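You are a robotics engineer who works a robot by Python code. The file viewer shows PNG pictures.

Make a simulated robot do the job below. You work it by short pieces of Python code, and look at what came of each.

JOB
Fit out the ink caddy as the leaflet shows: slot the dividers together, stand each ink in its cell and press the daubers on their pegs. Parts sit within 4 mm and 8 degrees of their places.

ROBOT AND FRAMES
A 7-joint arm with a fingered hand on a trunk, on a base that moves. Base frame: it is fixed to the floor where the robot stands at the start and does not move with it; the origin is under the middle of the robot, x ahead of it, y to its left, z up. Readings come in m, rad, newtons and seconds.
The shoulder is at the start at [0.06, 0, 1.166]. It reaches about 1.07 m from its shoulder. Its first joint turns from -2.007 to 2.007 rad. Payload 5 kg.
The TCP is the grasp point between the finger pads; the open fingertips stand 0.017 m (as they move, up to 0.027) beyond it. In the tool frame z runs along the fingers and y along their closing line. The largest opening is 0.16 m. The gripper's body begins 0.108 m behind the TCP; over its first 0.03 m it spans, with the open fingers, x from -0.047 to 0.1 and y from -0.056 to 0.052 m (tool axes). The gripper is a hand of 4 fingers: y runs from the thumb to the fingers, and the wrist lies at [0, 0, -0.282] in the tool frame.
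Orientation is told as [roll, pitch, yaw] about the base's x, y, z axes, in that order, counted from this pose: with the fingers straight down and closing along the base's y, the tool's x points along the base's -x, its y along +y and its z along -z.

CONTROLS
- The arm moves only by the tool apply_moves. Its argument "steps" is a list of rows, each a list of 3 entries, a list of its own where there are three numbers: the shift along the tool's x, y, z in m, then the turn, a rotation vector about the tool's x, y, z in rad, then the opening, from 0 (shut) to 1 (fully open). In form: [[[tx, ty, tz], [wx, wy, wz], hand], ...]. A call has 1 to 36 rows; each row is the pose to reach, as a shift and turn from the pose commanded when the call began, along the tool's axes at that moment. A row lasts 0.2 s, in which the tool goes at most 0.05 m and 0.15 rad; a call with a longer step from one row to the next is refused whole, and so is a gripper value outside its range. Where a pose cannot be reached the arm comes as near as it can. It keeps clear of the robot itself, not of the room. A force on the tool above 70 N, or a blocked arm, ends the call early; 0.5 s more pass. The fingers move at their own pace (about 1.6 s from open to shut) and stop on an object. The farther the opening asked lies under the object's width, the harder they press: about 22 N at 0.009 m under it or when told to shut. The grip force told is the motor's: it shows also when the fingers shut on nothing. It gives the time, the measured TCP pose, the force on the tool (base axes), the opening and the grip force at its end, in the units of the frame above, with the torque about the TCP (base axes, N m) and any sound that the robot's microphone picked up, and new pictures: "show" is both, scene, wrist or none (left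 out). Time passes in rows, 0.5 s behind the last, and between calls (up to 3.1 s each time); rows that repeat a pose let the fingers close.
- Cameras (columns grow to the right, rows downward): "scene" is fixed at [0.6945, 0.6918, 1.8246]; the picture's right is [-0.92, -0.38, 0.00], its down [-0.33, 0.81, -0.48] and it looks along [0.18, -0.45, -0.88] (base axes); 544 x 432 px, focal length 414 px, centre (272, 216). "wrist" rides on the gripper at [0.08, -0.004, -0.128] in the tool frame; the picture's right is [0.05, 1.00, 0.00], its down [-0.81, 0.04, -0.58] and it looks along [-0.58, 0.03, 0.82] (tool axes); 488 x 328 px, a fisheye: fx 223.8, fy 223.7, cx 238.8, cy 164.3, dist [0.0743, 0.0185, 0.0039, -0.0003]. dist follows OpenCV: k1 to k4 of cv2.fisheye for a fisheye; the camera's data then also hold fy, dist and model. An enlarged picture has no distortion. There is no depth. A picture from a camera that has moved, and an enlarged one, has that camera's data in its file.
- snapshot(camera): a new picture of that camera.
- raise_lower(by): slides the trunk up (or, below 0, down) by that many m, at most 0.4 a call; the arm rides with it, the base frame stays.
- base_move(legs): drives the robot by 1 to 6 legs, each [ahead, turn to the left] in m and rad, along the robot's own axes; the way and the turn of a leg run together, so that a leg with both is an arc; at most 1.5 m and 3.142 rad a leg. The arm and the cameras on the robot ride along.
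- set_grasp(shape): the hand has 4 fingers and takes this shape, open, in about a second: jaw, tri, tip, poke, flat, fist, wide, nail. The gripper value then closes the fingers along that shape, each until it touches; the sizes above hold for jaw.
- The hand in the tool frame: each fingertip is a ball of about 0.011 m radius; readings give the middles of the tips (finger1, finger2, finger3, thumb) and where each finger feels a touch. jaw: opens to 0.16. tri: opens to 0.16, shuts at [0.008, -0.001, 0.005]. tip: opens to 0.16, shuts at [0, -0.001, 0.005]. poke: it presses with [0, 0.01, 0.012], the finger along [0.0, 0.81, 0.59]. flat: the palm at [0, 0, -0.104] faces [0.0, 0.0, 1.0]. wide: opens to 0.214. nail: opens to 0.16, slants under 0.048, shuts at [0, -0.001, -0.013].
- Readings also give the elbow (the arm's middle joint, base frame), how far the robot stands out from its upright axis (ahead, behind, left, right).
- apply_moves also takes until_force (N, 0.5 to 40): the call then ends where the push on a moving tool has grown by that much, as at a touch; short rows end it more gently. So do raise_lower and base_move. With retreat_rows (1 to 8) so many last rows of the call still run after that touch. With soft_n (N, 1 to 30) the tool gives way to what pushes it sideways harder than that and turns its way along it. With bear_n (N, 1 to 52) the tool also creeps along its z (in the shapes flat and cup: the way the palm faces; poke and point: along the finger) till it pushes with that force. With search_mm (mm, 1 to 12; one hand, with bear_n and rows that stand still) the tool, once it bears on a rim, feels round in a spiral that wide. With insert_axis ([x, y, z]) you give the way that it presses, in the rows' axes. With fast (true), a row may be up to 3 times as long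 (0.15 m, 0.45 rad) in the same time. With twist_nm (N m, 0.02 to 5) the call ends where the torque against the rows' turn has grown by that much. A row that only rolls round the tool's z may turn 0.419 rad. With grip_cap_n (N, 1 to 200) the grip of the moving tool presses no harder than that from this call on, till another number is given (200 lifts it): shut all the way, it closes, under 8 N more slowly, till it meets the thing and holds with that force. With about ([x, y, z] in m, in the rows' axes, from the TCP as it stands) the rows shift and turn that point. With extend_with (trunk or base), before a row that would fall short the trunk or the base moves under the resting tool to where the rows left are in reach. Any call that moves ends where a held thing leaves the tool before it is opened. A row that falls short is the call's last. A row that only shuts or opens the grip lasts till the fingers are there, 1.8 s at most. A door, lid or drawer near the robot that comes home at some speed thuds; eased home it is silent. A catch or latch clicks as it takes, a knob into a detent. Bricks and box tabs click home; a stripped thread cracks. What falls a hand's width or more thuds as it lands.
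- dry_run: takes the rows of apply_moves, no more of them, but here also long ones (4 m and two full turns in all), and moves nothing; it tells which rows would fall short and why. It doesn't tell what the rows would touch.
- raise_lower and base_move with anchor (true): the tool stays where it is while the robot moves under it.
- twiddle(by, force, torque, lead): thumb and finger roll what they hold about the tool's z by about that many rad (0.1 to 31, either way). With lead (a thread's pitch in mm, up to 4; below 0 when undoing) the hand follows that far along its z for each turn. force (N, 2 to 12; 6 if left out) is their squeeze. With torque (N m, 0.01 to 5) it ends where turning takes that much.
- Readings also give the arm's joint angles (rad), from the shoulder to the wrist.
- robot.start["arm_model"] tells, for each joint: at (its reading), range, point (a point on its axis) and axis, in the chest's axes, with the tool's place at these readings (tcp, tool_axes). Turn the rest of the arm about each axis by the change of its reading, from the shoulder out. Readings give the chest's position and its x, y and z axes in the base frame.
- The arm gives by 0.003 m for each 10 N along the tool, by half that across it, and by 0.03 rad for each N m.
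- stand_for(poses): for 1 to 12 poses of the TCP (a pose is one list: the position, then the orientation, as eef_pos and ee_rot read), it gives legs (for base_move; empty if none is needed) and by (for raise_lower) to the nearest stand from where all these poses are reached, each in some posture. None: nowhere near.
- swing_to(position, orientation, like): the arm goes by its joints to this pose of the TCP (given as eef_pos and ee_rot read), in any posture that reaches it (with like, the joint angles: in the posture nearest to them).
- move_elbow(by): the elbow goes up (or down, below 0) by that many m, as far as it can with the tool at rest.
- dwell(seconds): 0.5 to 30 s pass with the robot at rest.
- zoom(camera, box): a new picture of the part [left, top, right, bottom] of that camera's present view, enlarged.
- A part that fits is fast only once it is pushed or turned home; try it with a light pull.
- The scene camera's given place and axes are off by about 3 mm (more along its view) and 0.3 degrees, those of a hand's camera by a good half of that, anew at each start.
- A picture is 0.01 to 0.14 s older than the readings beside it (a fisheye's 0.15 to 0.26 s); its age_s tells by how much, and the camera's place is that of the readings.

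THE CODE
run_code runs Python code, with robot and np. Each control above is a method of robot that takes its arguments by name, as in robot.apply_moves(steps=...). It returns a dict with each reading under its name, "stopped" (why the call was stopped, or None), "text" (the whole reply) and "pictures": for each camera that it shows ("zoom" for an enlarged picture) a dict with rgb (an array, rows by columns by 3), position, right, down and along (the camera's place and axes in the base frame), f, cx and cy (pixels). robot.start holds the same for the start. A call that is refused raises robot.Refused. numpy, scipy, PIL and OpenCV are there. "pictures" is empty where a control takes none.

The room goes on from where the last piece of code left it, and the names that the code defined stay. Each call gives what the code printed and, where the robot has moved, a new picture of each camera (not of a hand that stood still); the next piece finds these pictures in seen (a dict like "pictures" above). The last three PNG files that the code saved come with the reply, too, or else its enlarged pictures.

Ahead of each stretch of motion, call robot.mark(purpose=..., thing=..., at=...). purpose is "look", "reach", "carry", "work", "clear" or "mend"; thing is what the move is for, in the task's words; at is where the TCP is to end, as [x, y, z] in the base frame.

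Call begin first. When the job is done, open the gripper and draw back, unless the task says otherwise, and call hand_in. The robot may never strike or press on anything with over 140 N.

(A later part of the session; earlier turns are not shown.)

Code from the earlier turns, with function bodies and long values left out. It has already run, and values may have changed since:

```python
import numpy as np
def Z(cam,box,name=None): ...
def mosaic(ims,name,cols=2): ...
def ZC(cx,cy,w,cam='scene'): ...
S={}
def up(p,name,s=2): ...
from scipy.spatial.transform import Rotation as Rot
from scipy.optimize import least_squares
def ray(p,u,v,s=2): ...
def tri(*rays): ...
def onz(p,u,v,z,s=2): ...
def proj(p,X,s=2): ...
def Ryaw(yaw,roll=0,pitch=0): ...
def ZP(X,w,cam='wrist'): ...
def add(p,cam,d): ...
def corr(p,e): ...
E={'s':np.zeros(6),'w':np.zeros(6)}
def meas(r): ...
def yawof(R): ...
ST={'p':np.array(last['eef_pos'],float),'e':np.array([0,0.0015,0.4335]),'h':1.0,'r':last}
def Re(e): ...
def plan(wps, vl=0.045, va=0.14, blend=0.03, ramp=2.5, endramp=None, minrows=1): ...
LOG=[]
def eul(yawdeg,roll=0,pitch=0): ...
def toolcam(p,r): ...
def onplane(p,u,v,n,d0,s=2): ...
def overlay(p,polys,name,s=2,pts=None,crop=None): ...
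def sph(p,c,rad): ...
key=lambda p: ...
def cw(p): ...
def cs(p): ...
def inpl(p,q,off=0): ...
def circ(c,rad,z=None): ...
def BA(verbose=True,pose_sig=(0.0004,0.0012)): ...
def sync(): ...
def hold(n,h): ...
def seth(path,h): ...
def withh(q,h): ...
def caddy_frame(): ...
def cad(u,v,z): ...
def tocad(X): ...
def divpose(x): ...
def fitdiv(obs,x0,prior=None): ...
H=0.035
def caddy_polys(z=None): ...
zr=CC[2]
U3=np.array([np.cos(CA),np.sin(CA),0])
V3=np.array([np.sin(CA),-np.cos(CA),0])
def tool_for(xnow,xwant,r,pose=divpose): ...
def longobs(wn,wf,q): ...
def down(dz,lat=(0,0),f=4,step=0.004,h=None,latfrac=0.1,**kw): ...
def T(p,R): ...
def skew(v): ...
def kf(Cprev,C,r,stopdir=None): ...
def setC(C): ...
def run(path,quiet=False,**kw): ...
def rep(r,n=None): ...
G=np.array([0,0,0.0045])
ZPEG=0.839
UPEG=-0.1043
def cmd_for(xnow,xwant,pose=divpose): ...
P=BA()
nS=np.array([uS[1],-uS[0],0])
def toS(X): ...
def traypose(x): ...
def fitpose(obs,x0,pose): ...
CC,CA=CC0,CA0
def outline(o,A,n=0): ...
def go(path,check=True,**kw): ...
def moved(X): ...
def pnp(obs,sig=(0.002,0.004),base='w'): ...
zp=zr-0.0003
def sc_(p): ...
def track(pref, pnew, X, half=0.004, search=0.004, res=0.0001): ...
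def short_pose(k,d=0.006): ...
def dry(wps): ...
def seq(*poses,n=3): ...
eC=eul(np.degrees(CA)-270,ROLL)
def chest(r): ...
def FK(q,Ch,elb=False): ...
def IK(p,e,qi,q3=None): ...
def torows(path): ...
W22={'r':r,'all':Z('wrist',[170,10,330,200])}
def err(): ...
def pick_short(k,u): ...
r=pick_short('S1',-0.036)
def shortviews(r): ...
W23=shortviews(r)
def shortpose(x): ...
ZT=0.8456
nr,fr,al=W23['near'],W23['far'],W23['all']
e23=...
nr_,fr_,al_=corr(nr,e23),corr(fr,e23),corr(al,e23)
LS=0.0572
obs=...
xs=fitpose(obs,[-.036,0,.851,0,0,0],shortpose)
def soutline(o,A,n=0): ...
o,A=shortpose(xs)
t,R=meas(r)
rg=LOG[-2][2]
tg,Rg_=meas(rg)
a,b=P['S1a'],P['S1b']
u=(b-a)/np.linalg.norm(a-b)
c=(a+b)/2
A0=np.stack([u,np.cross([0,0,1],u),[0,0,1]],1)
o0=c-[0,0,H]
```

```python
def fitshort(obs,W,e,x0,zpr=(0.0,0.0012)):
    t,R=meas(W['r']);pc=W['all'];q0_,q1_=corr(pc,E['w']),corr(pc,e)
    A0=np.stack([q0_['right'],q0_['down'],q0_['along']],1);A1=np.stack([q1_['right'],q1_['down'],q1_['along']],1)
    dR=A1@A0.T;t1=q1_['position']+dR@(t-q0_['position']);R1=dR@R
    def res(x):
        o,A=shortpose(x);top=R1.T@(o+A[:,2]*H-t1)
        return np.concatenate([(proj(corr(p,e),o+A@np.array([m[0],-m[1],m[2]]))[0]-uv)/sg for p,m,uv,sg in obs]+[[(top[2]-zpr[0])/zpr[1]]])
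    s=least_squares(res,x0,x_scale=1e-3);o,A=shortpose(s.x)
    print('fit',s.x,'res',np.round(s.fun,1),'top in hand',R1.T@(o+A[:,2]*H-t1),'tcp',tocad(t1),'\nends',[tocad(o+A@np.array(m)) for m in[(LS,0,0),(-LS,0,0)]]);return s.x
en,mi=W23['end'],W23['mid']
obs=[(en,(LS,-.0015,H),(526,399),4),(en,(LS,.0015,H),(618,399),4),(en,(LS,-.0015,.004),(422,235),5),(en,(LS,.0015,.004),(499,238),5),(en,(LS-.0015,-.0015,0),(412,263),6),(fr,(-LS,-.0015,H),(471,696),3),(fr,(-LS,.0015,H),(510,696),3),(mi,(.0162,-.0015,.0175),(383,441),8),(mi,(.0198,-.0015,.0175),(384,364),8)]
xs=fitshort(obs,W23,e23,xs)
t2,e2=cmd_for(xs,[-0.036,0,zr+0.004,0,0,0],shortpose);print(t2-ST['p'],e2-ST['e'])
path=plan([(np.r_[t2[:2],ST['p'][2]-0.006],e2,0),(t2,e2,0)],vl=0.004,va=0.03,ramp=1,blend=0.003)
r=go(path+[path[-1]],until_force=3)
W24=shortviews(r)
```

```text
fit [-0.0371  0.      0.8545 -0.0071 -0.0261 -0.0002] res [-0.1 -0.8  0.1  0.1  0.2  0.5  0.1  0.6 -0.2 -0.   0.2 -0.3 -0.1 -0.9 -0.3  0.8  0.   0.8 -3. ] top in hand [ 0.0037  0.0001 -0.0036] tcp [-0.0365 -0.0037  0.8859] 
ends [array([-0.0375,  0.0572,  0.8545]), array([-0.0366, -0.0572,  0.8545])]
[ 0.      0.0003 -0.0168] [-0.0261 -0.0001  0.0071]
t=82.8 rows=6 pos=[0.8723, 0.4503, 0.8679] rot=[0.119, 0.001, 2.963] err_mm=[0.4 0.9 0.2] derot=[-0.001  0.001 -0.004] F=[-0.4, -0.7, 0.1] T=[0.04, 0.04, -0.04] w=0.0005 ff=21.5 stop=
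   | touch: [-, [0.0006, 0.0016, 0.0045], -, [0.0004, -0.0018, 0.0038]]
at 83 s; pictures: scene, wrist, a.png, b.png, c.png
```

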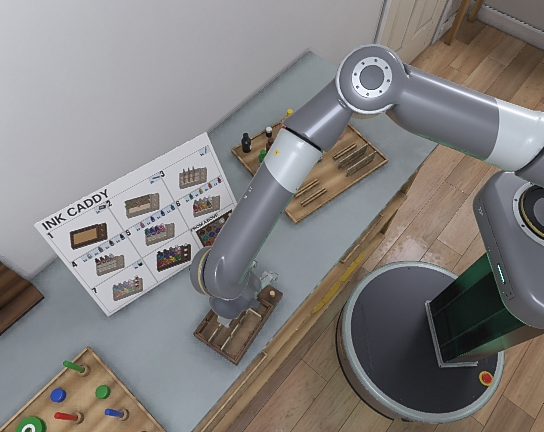

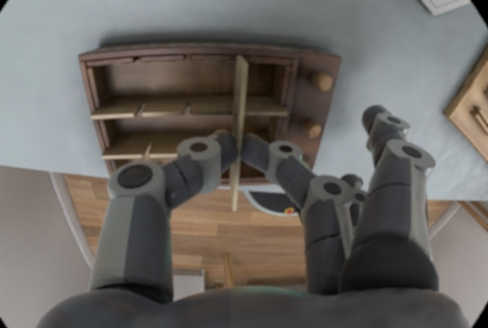

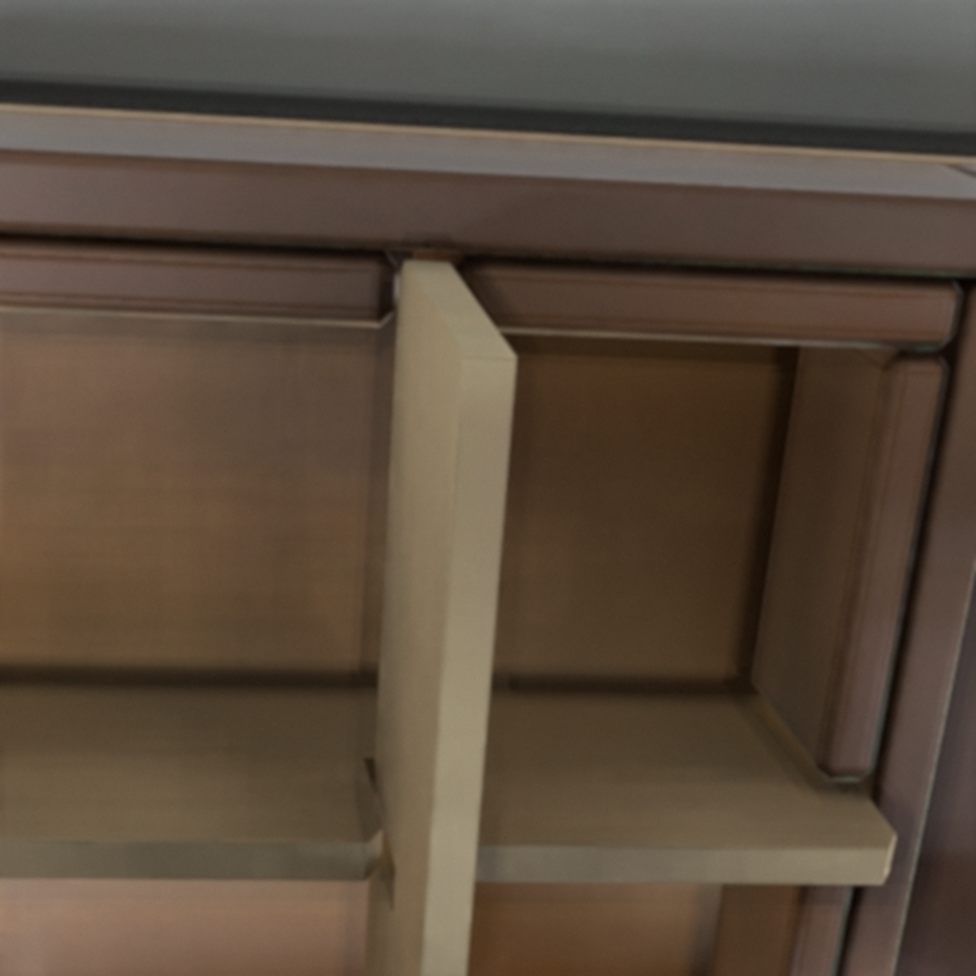

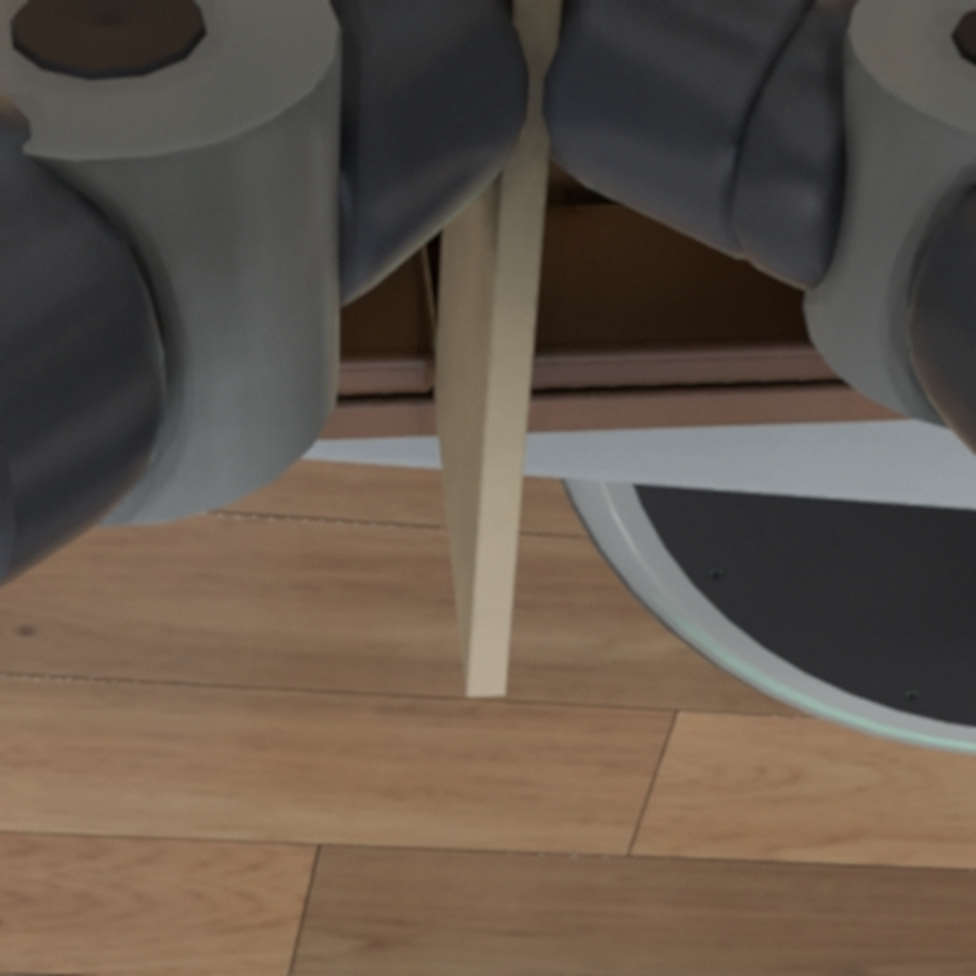

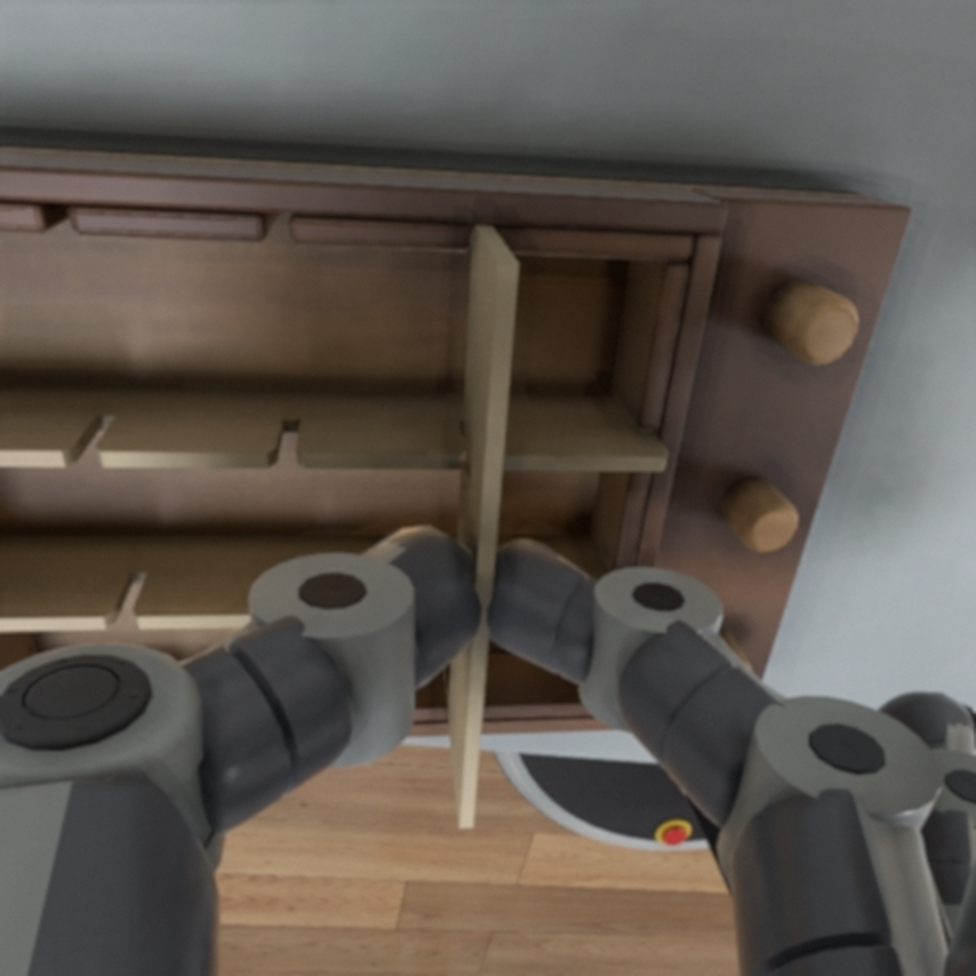

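```python
z0=ST['r']['eef_pos'][2]
r=down(0.030,(-0.0004,0),f=5);print(z0-r['eef_pos'][2],r['fingertips'])
W25=shortviews(r)
```

```text
t=84.9 rows=8 pos=[0.8712, 0.4479, 0.8431] rot=[0.118, -0.002, 2.962] err_mm=[-0.7 -1.2  0. ] derot=[-0.002 -0.002 -0.004] F=[-0.6, -1.6, 2.2] T=[-0.04, -0.03, 0.03] w=0.0007 ff=22.1 stop=stopped in row 8: the force on the tool changed by as much as was aske
   | touch: [-, [-0.0002, 0.0009, 0.0049], -, [0.0, -0.0026, 0.0039]]
0.024800000000000044 [[0.0297, 0.0948, 0.0047], [0.0001, 0.009, 0.0052], [-0.0303, 0.095, 0.004], [0.0002, -0.0112, 0.0024]]
at 85 s; pictures: scene, wrist, a.png, b.png, c.png
```

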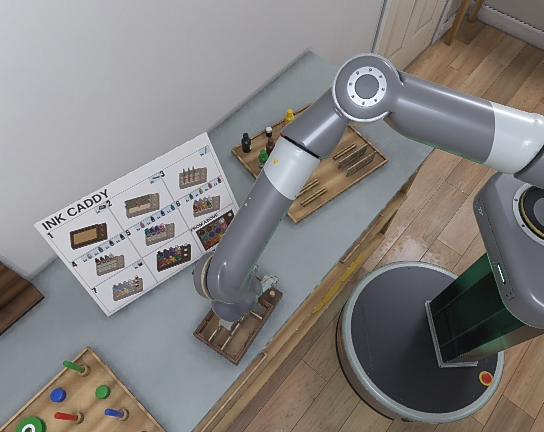

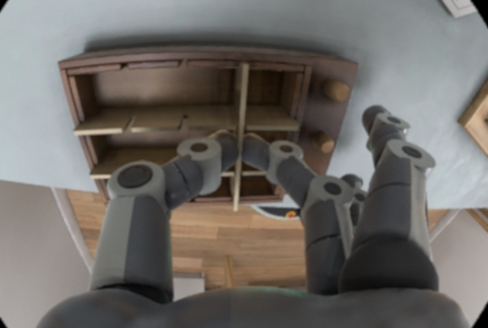

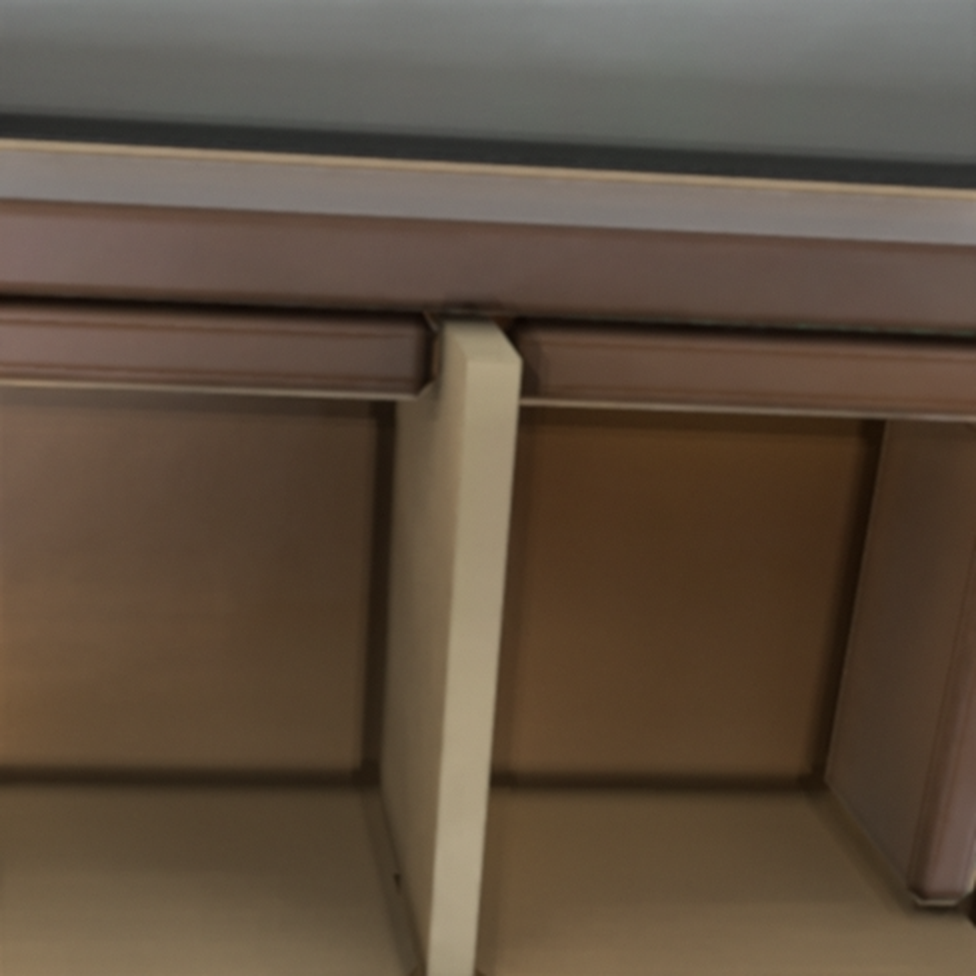

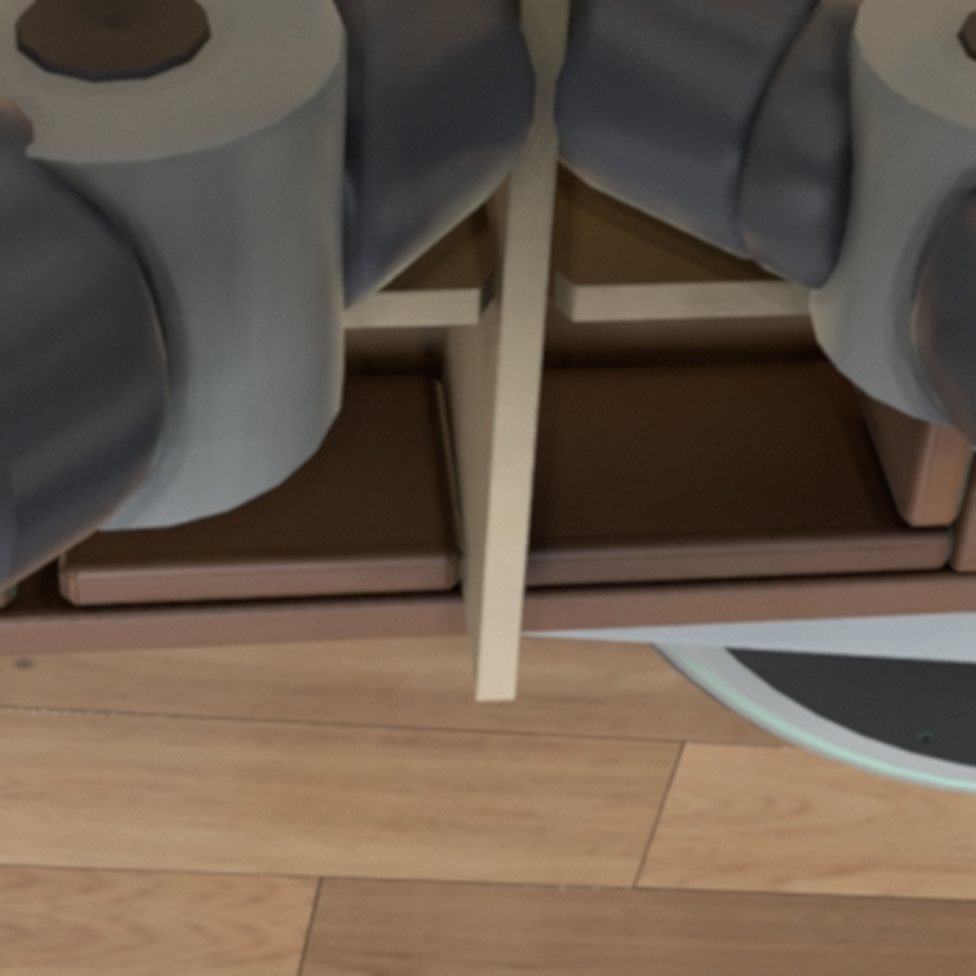

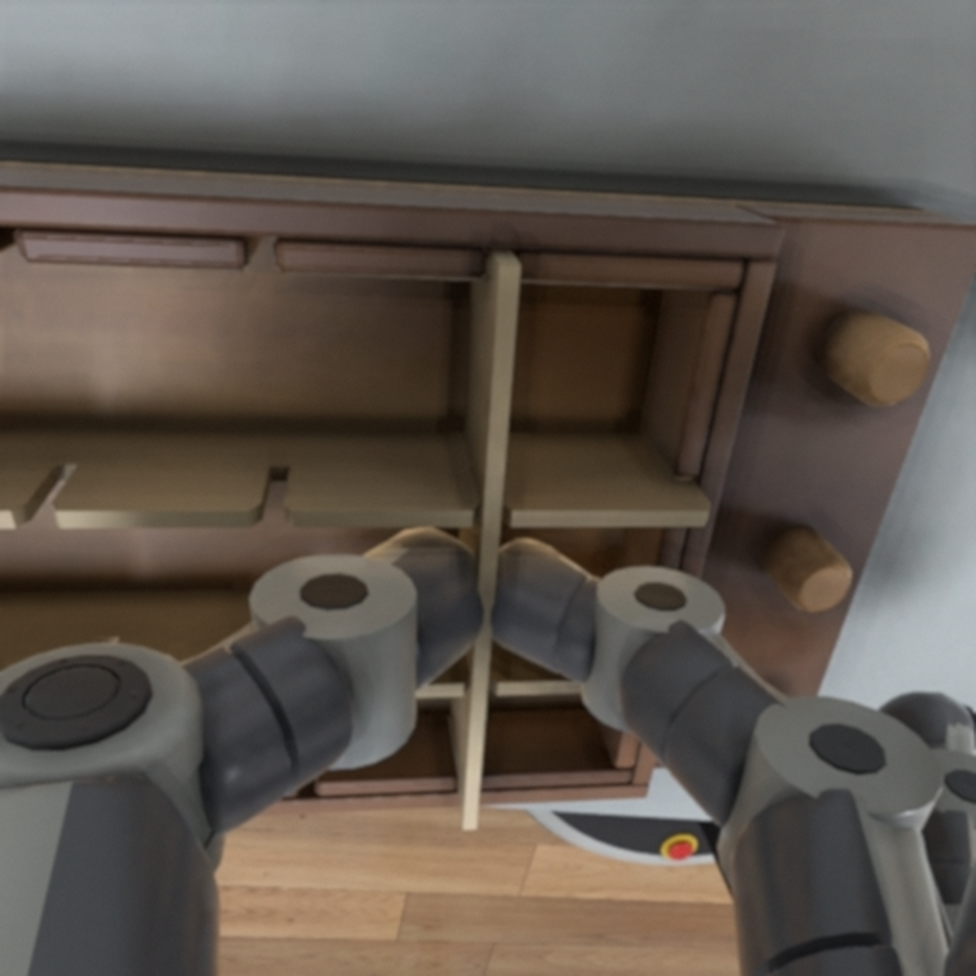

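```python
def touching(r): return any(l.startswith('touch') for l in r['text'].split('\n'))
def release(h,thing,shift=(0,0,0)):
    robot.mark(purpose='clear',thing=thing,at=(ST['p']+[0,0,0.05]).tolist())
    q=np.r_[ST['p']+shift,ST['e'],h]
    r=run([q,q,q]);print(r['fingertips'])
    if touching(r): raise RuntimeError('still touching')
    return r
def to_short(k):
    tgt,e=short_pose(k);p0=ST['p'].copy();e0=ST['e'].copy();h0=ST['h']
    path=plan([(p0+[0,0,0.08],e0,h0),(np.r_[tgt[:2]+[-0.005,0.01],0.93],e,0.065),(tgt+[0,0,0.023],e,0.065)],vl=0.045,va=0.14,blend=[0.035,0.035],ramp=4,endramp=4)
    for i,q in enumerate(path): q[6]=h0 if i<5 else 0.065
    robot.mark(purpose='reach',thing='short divider',at=tgt.tolist())
    r=go(path);print(r['joint angles'])
    if touching(r): raise RuntimeError('touch')
    return r
release(0.085,'short divider')
r=to_short('S2')
S['h26']=ZC(238,316,110)
W26={'r':r,'all':Z('wrist',[170,10,330,200])}
im=overlay(cw(W26['all']),[[P[k+'a'],P[k+'b']] for k in('S2','S3')],'a.png');up(S['h26'],'b.png')
```

```text
t=86.6 rows=3 pos=[0.8714, 0.4481, 0.8427] rot=[0.118, -0.002, 2.962] err_mm=[-0.4 -0.9 -0.4] derot=[-0.002 -0.002 -0.004] F=[-0.2, 0.4, 0.1] T=[-0.01, -0.01, -0.02] w=0.0146 ff=0.1 stop=
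   | mean force: [-0.13, -0.29, 0.59]
[[0.0301, 0.1241, -0.0141], [0.0008, 0.0176, 0.0063], [-0.0304, 0.1214, -0.013], [-0.0011, -0.0197, 0.0044]]
t=91.1 rows=20 pos=[0.7575, -0.1022, 0.8663] rot=[0.147, 0.005, 1.039] err_mm=[-0.  -0.9  2.8] derot=[0.    0.005 0.003] F=[0.2, -0.2, 0.4] T=[0.03, -0.03, -0.01] w=0.0109 ff=0.1 stop=
[1.536, 1.051, 0.628, 1.833, 2.47, -0.874, 0.843]
at 91 s; pictures: scene, wrist, a.png, b.png
```

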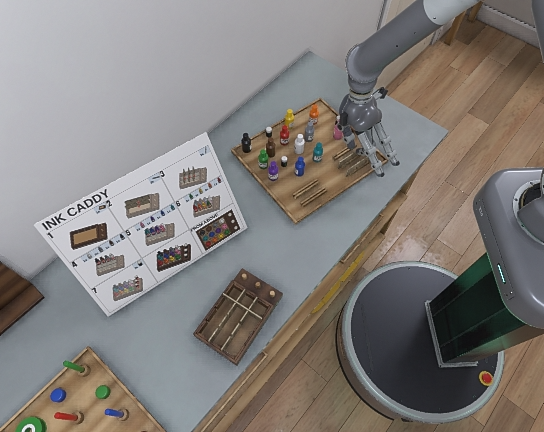

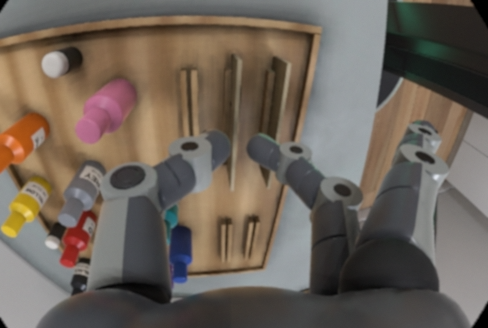

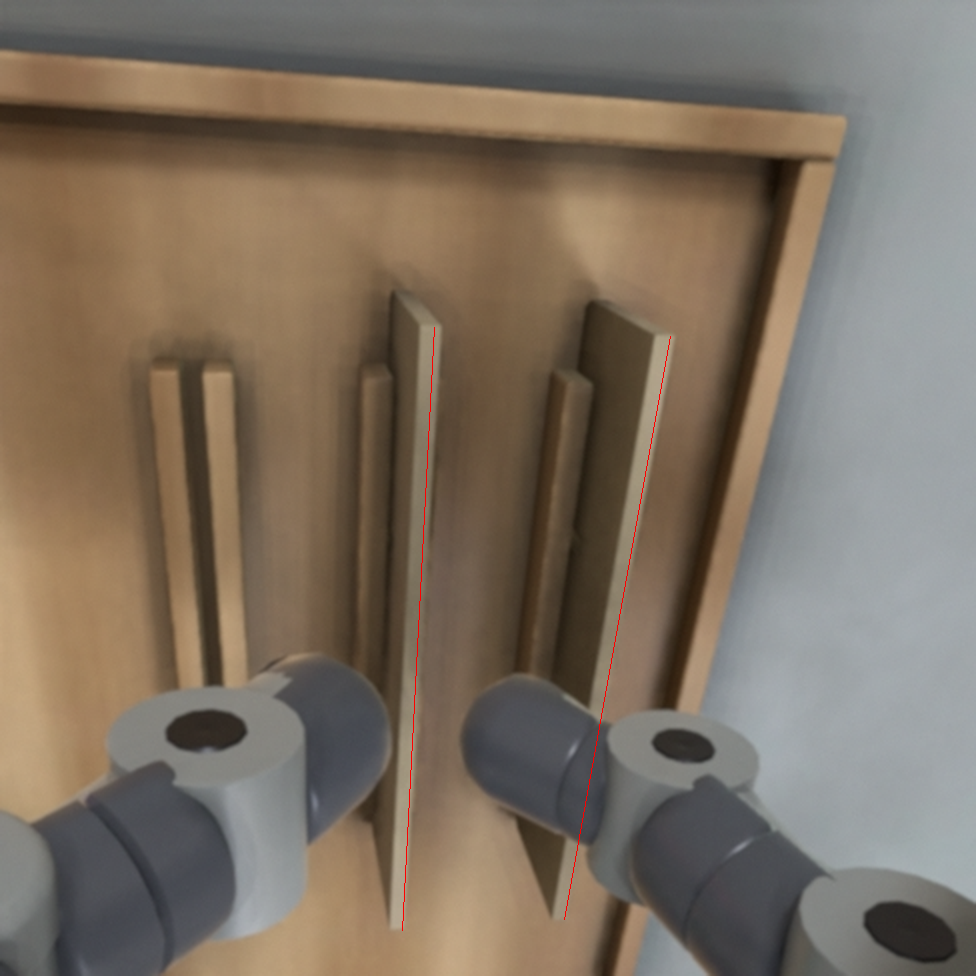

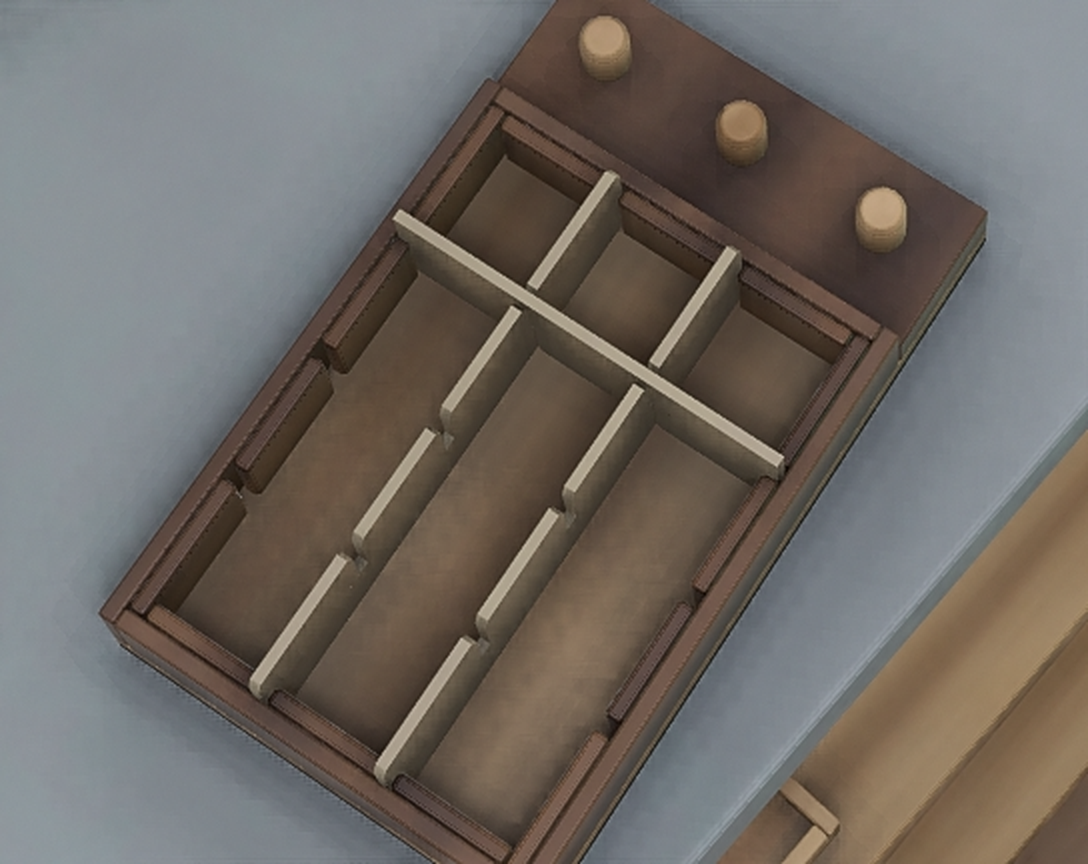

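```python
W26['b1']=Z('wrist',[20,30,150,160]);W26['b2']=Z('wrist',[0,150,130,300])
eC=eul(np.degrees(CA)-270+0.3,0.128)
P['S2a']=P['S2a']+0.0005*nS;P['S2b']=P['S2b']+0.0005*nS
r=pick_short('S2',0.0)
def shortviews(r):
    W={'r':r,'near':Z('wrist',[200,35,290,125]),'far':Z('wrist',[190,145,280,235]),'all':Z('wrist',[130,20,350,240])}
    up(W['near'],'a.png');up(W['far'],'b.png');up(W['all'],'c.png');return W
W27=shortviews(r)
```

```text
t=92.8 rows=6 pos=[0.7568, -0.1015, 0.8402] rot=[0.147, 0.005, 1.039] err_mm=[-1.2 -0.6  0.9] derot=[0.    0.005 0.003] F=[-0.4, -0.7, 0.1] T=[0.03, -0.02, 0.02] w=0.0109 ff=0.1 stop=
t=93.9 rows=2 pos=[0.757, -0.1016, 0.8402] rot=[0.147, 0.005, 1.039] err_mm=[-0.9 -0.7  0.6] derot=[-0.     0.005  0.003] F=[-0.1, 0.3, 0.4] T=[-0.01, 0.0, -0.01] w=0.0002 ff=21.6 stop=
   | mean force: [0.06, -0.07, 0.01]
   | touch: [-, [-0.0007, 0.0016, 0.0046], -, [0.0001, -0.001, 0.0038]]
[[0.0302, 0.1108, -0.0034], [-0.0001, 0.0089, 0.0059], [-0.0303, 0.116, -0.0092], [0.0004, -0.011, 0.0033]]
t=98.8 rows=23 pos=[0.8773, 0.4836, 0.8836] rot=[0.129, 0.001, 2.962] err_mm=[-1.1 -1.  -0.5] derot=[ 0.001  0.001 -0.003] F=[1.1, 0.2, 0.5] T=[0.0, 0.0, -0.02] w=0.0002 ff=21.9 stop=
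   | touch: [-, [-0.0002, 0.0024, 0.0056], -, [-0.0005, -0.0014, 0.0036]]
[[0.0306, 0.1017, 0.0026], [-0.0001, 0.0089, 0.0059], [-0.0303, 0.099, 0.0033], [0.0004, -0.011, 0.0033]] [0.435, 1.337, 0.979, 1.44, 2.297, -1.374, 0.278]
at 99 s; pictures: scene, wrist, a.png, b.png, c.png
```

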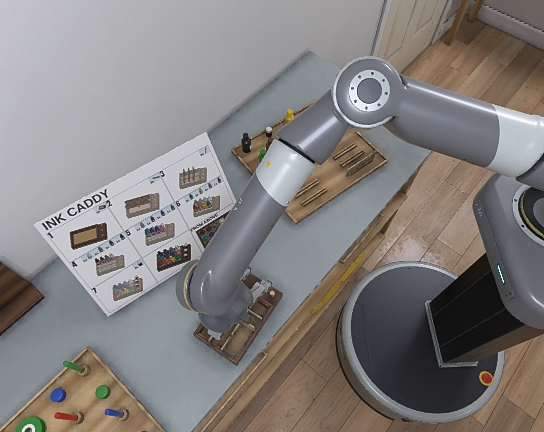

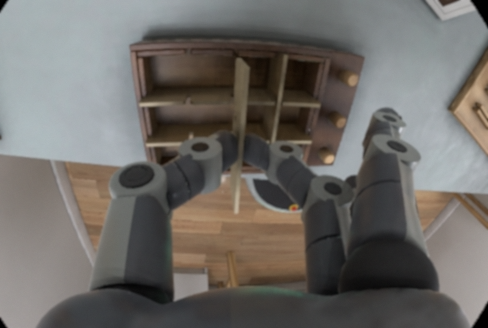

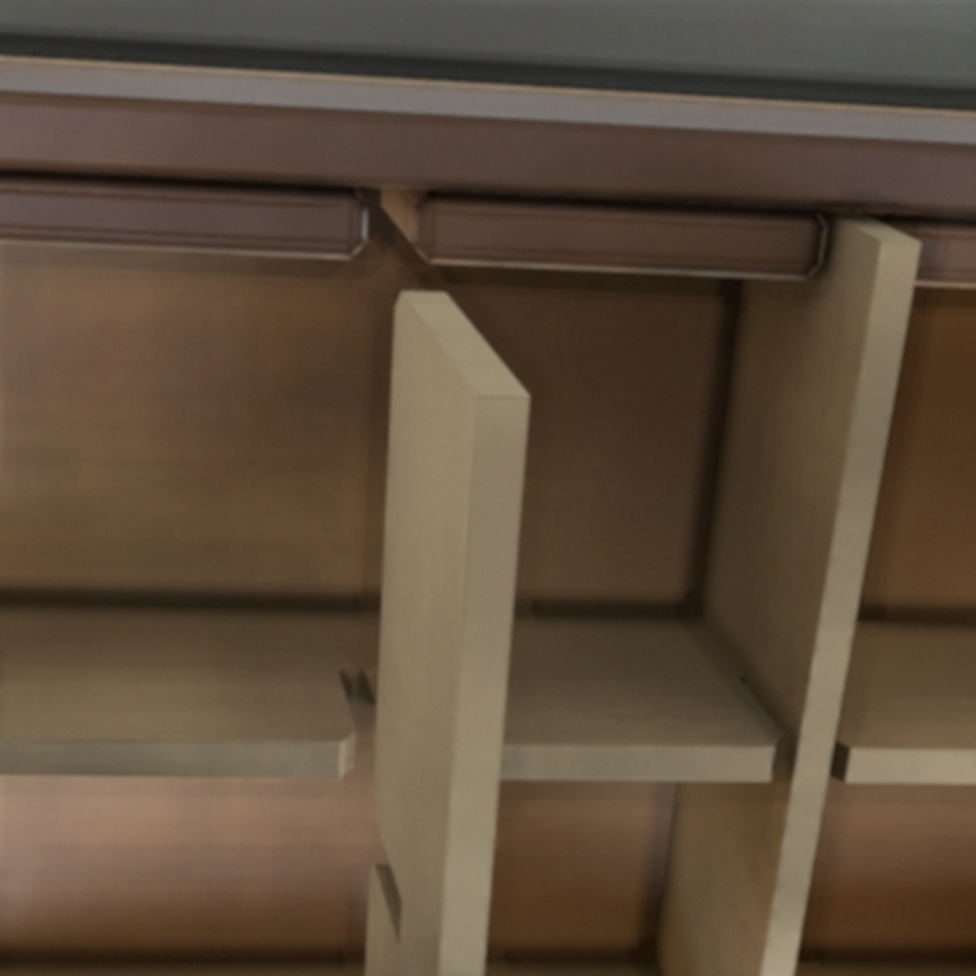

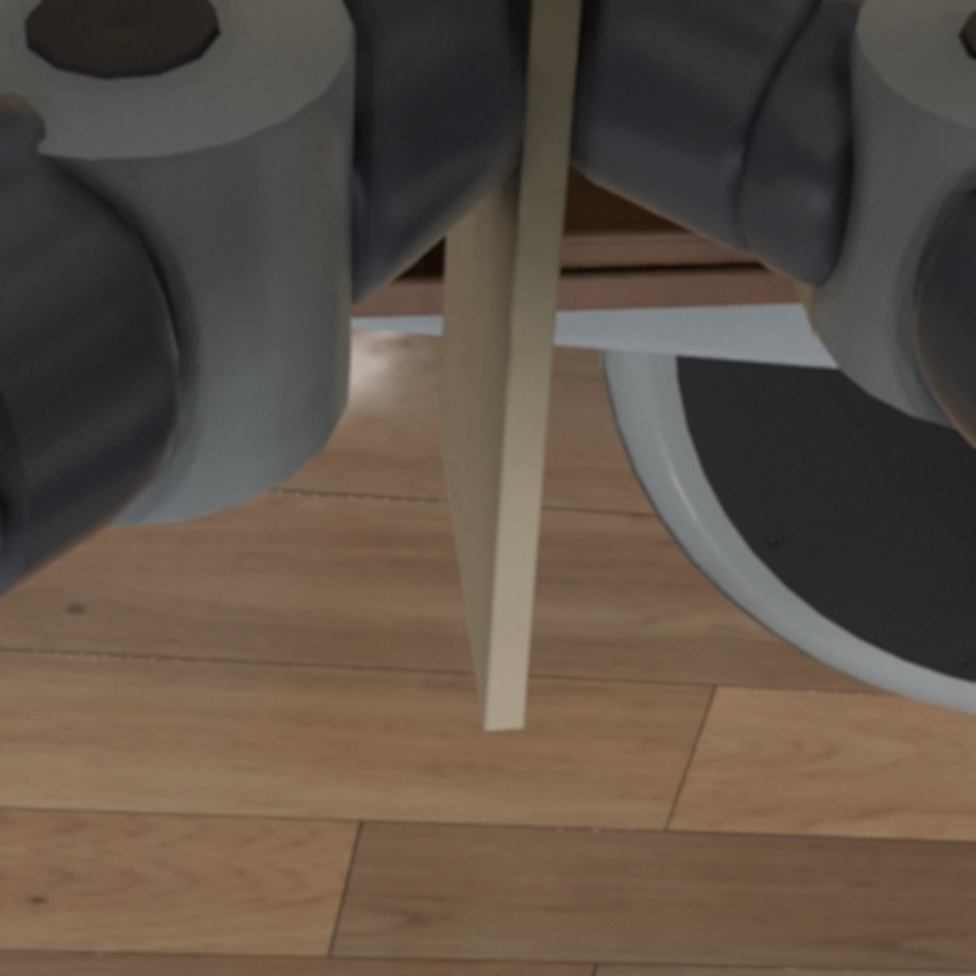

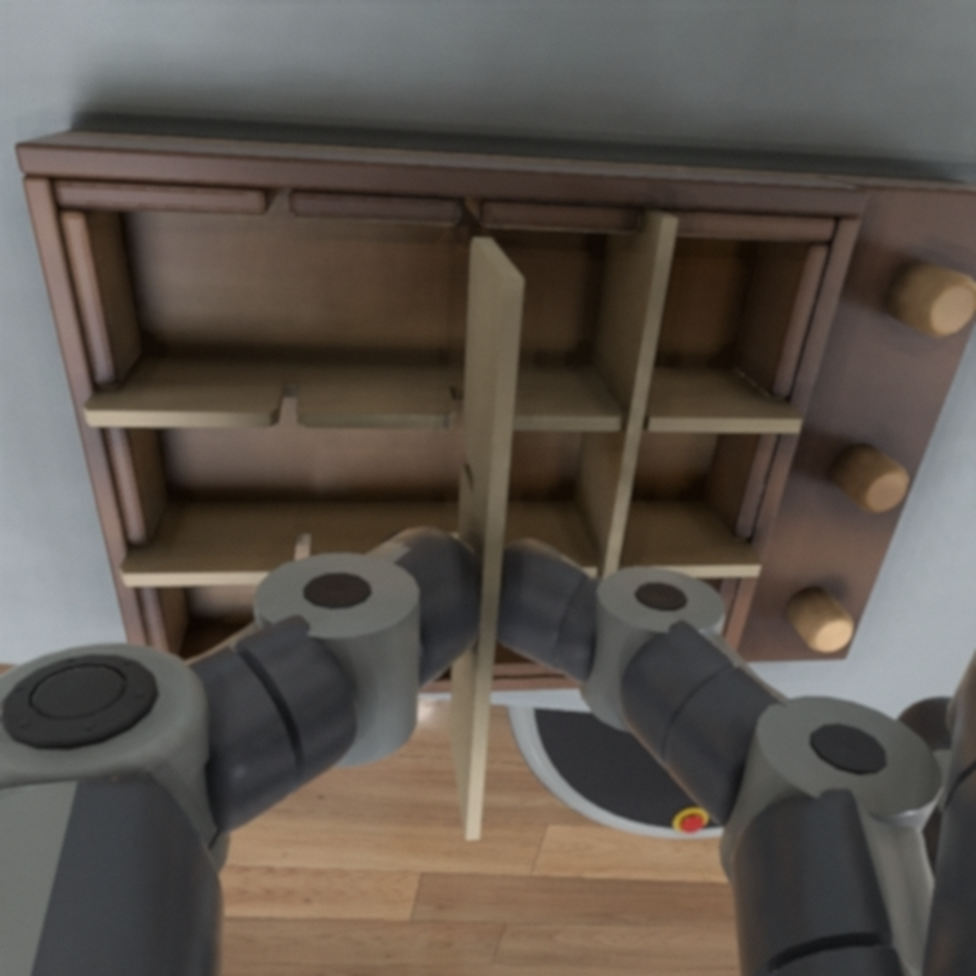

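```python
nr,fr,al=W27['near'],W27['far'],W27['all']
e27=pnp([(nr,(.0021,.0548,zp),(366,225),3),(nr,(-.0021,.0548,zp),(417,228),3),(nr,(-.0339,.0548,zp),(827,246),3),(nr,(.02,.0575,zr,0),(150,177),3),(nr,(-.02,.0575,zr,0),(700,205),3),(al,(.0806,.0623,zr),(16,144),2),(al,(-.0806,.0623,zr),(868,194),3),
(al,(UPEG,-.042,ZPEG),(833,632),2),(al,(UPEG,0,ZPEG),(887,489),2),(al,(-.1222,-.0623,.8237),(846,658),2),(al,(.036,.0548,zp),(278,202),2),(fr,(-.01,-.0575,zr,0),(640,268),3),(fr,(-.01,-.0623,zr,0),(640,308),3)])
print('seated short end',tocad(onz(corr(nr,e27),899,242,ZT)),'long',tocad(onz(corr(nr,e27),338,757,ZT)),tocad(onz(corr(nr,e27),772,763,ZT)),tocad(onz(corr(nr,e27),848,765,ZT)),tocad(onz(corr(al,e27),200,578,ZT)))
obs=[(nr,(LS,-.0015,H),(477,396),3),(nr,(LS,.0015,H),(530,396),3),(nr,(LS,-.0015,.004),(401,291),3),(nr,(LS,.0015,.004),(446,293),3),(fr,(-LS,-.0015,H),(485,730),3),(fr,(-LS,.0015,H),(524,728),3),(nr,(.0162,-.0015,.0175),(399,937),6)]
xs=fitshort(obs,W27,e27,[0,0,.854,0,0,0],zpr=(-0.003,0.002))
o,A=shortpose(xs);overlay(corr(al,e27),[soutline(o,A,-.0015)]+caddy_polys(zr),'a.png')
```

```text
pnp [-0.4  1.9  0.3  0.3  2.9 -2.1] res [-0.2  0.5  1.   0.4 -1.5  0.7  0.3  0.6 -0.8 -0.3  0.7 -1.4  1.   0.5  0.2  0.2 -0.   0.5  0.7  0.9  0.4  0.8]
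seated short end [-0.0358  0.057   0.8456] long [0.004  0.018  0.8456] [-0.0324  0.0179  0.8456] [-0.039   0.0178  0.8456] [ 0.0584 -0.0185  0.8456]
fit [ 0.0007 -0.0029  0.8541  0.0023  0.0164 -0.0066] res [-0.1 -0.5  0.1  0.   0.1  0.2 -0.   0.   0.1 -0.2 -0.1 -0.4 -0.3  1.8 -0.9] top in hand [-0.0005 -0.0002 -0.0048] tcp [-0.0007 -0.0026  0.8844] 
ends [array([0.0008, 0.0543, 0.8545]), array([ 0.0006, -0.0601,  0.8538])]
at 99 s; pictures: a.png
```

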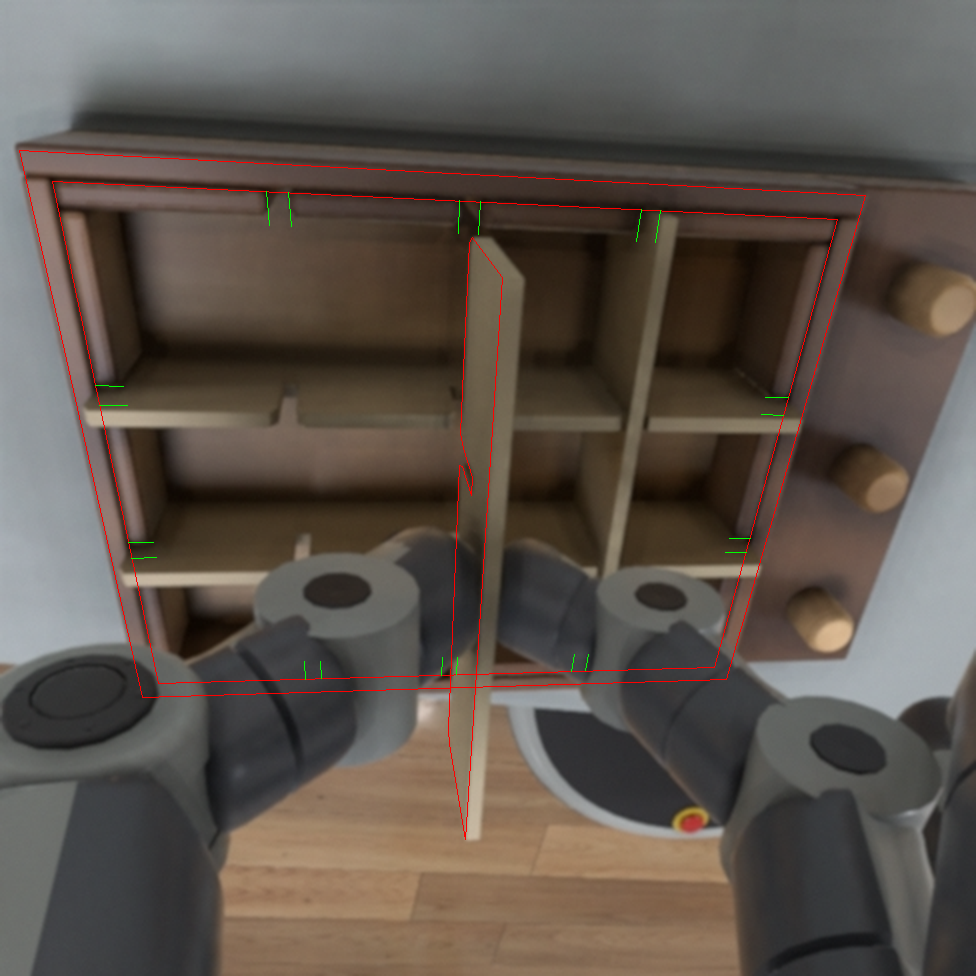

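```python
def insert_short(xs,u):
    t2,e2=cmd_for(xs,[u,0,zr+0.004,0,0,0],shortpose);t2=t2+0.4*err()*[1,1,0];print(t2-ST['p'],e2-ST['e'])
    path=plan([(np.r_[t2[:2],ST['p'][2]-0.005],e2,0),(t2,e2,0),(t2-[0,0,0.030],e2,0)],vl=0.004,va=0.03,ramp=1,blend=0.002)
    z0=ST['r']['eef_pos'][2]
    r=go(path,until_force=4.5);print('bottom at',xs[2]-(z0-r['eef_pos'][2]),r['fingertips'])
    return r
r=insert_short(xs,0.0002)
W28=shortviews(r)
```

```text
[ 0.0026 -0.001  -0.0165] [ 0.0164 -0.0066 -0.0024]
t=101.1 rows=13 pos=[0.88, 0.4856, 0.8595] rot=[0.145, -0.006, 2.962] err_mm=[-0.9  2.   0. ] derot=[ 0.001  0.001 -0.   ] F=[-0.4, -1.0, 0.6] T=[-0.01, 0.02, 0.0] w=0.0002 ff=21.7 stop=stopped in row 9: the force on the tool changed by as much as was aske
   | touch: [-, [0.0005, 0.0022, 0.0051], -, [0.0004, -0.0009, 0.0039]]
bottom at 0.8300291288515552 [[0.0306, 0.1017, 0.0026], [-0.0001, 0.0089, 0.0059], [-0.0303, 0.099, 0.0033], [-0.0001, -0.0097, 0.0028]]
at 101 s; pictures: scene, wrist, a.png, b.png, c.png
```

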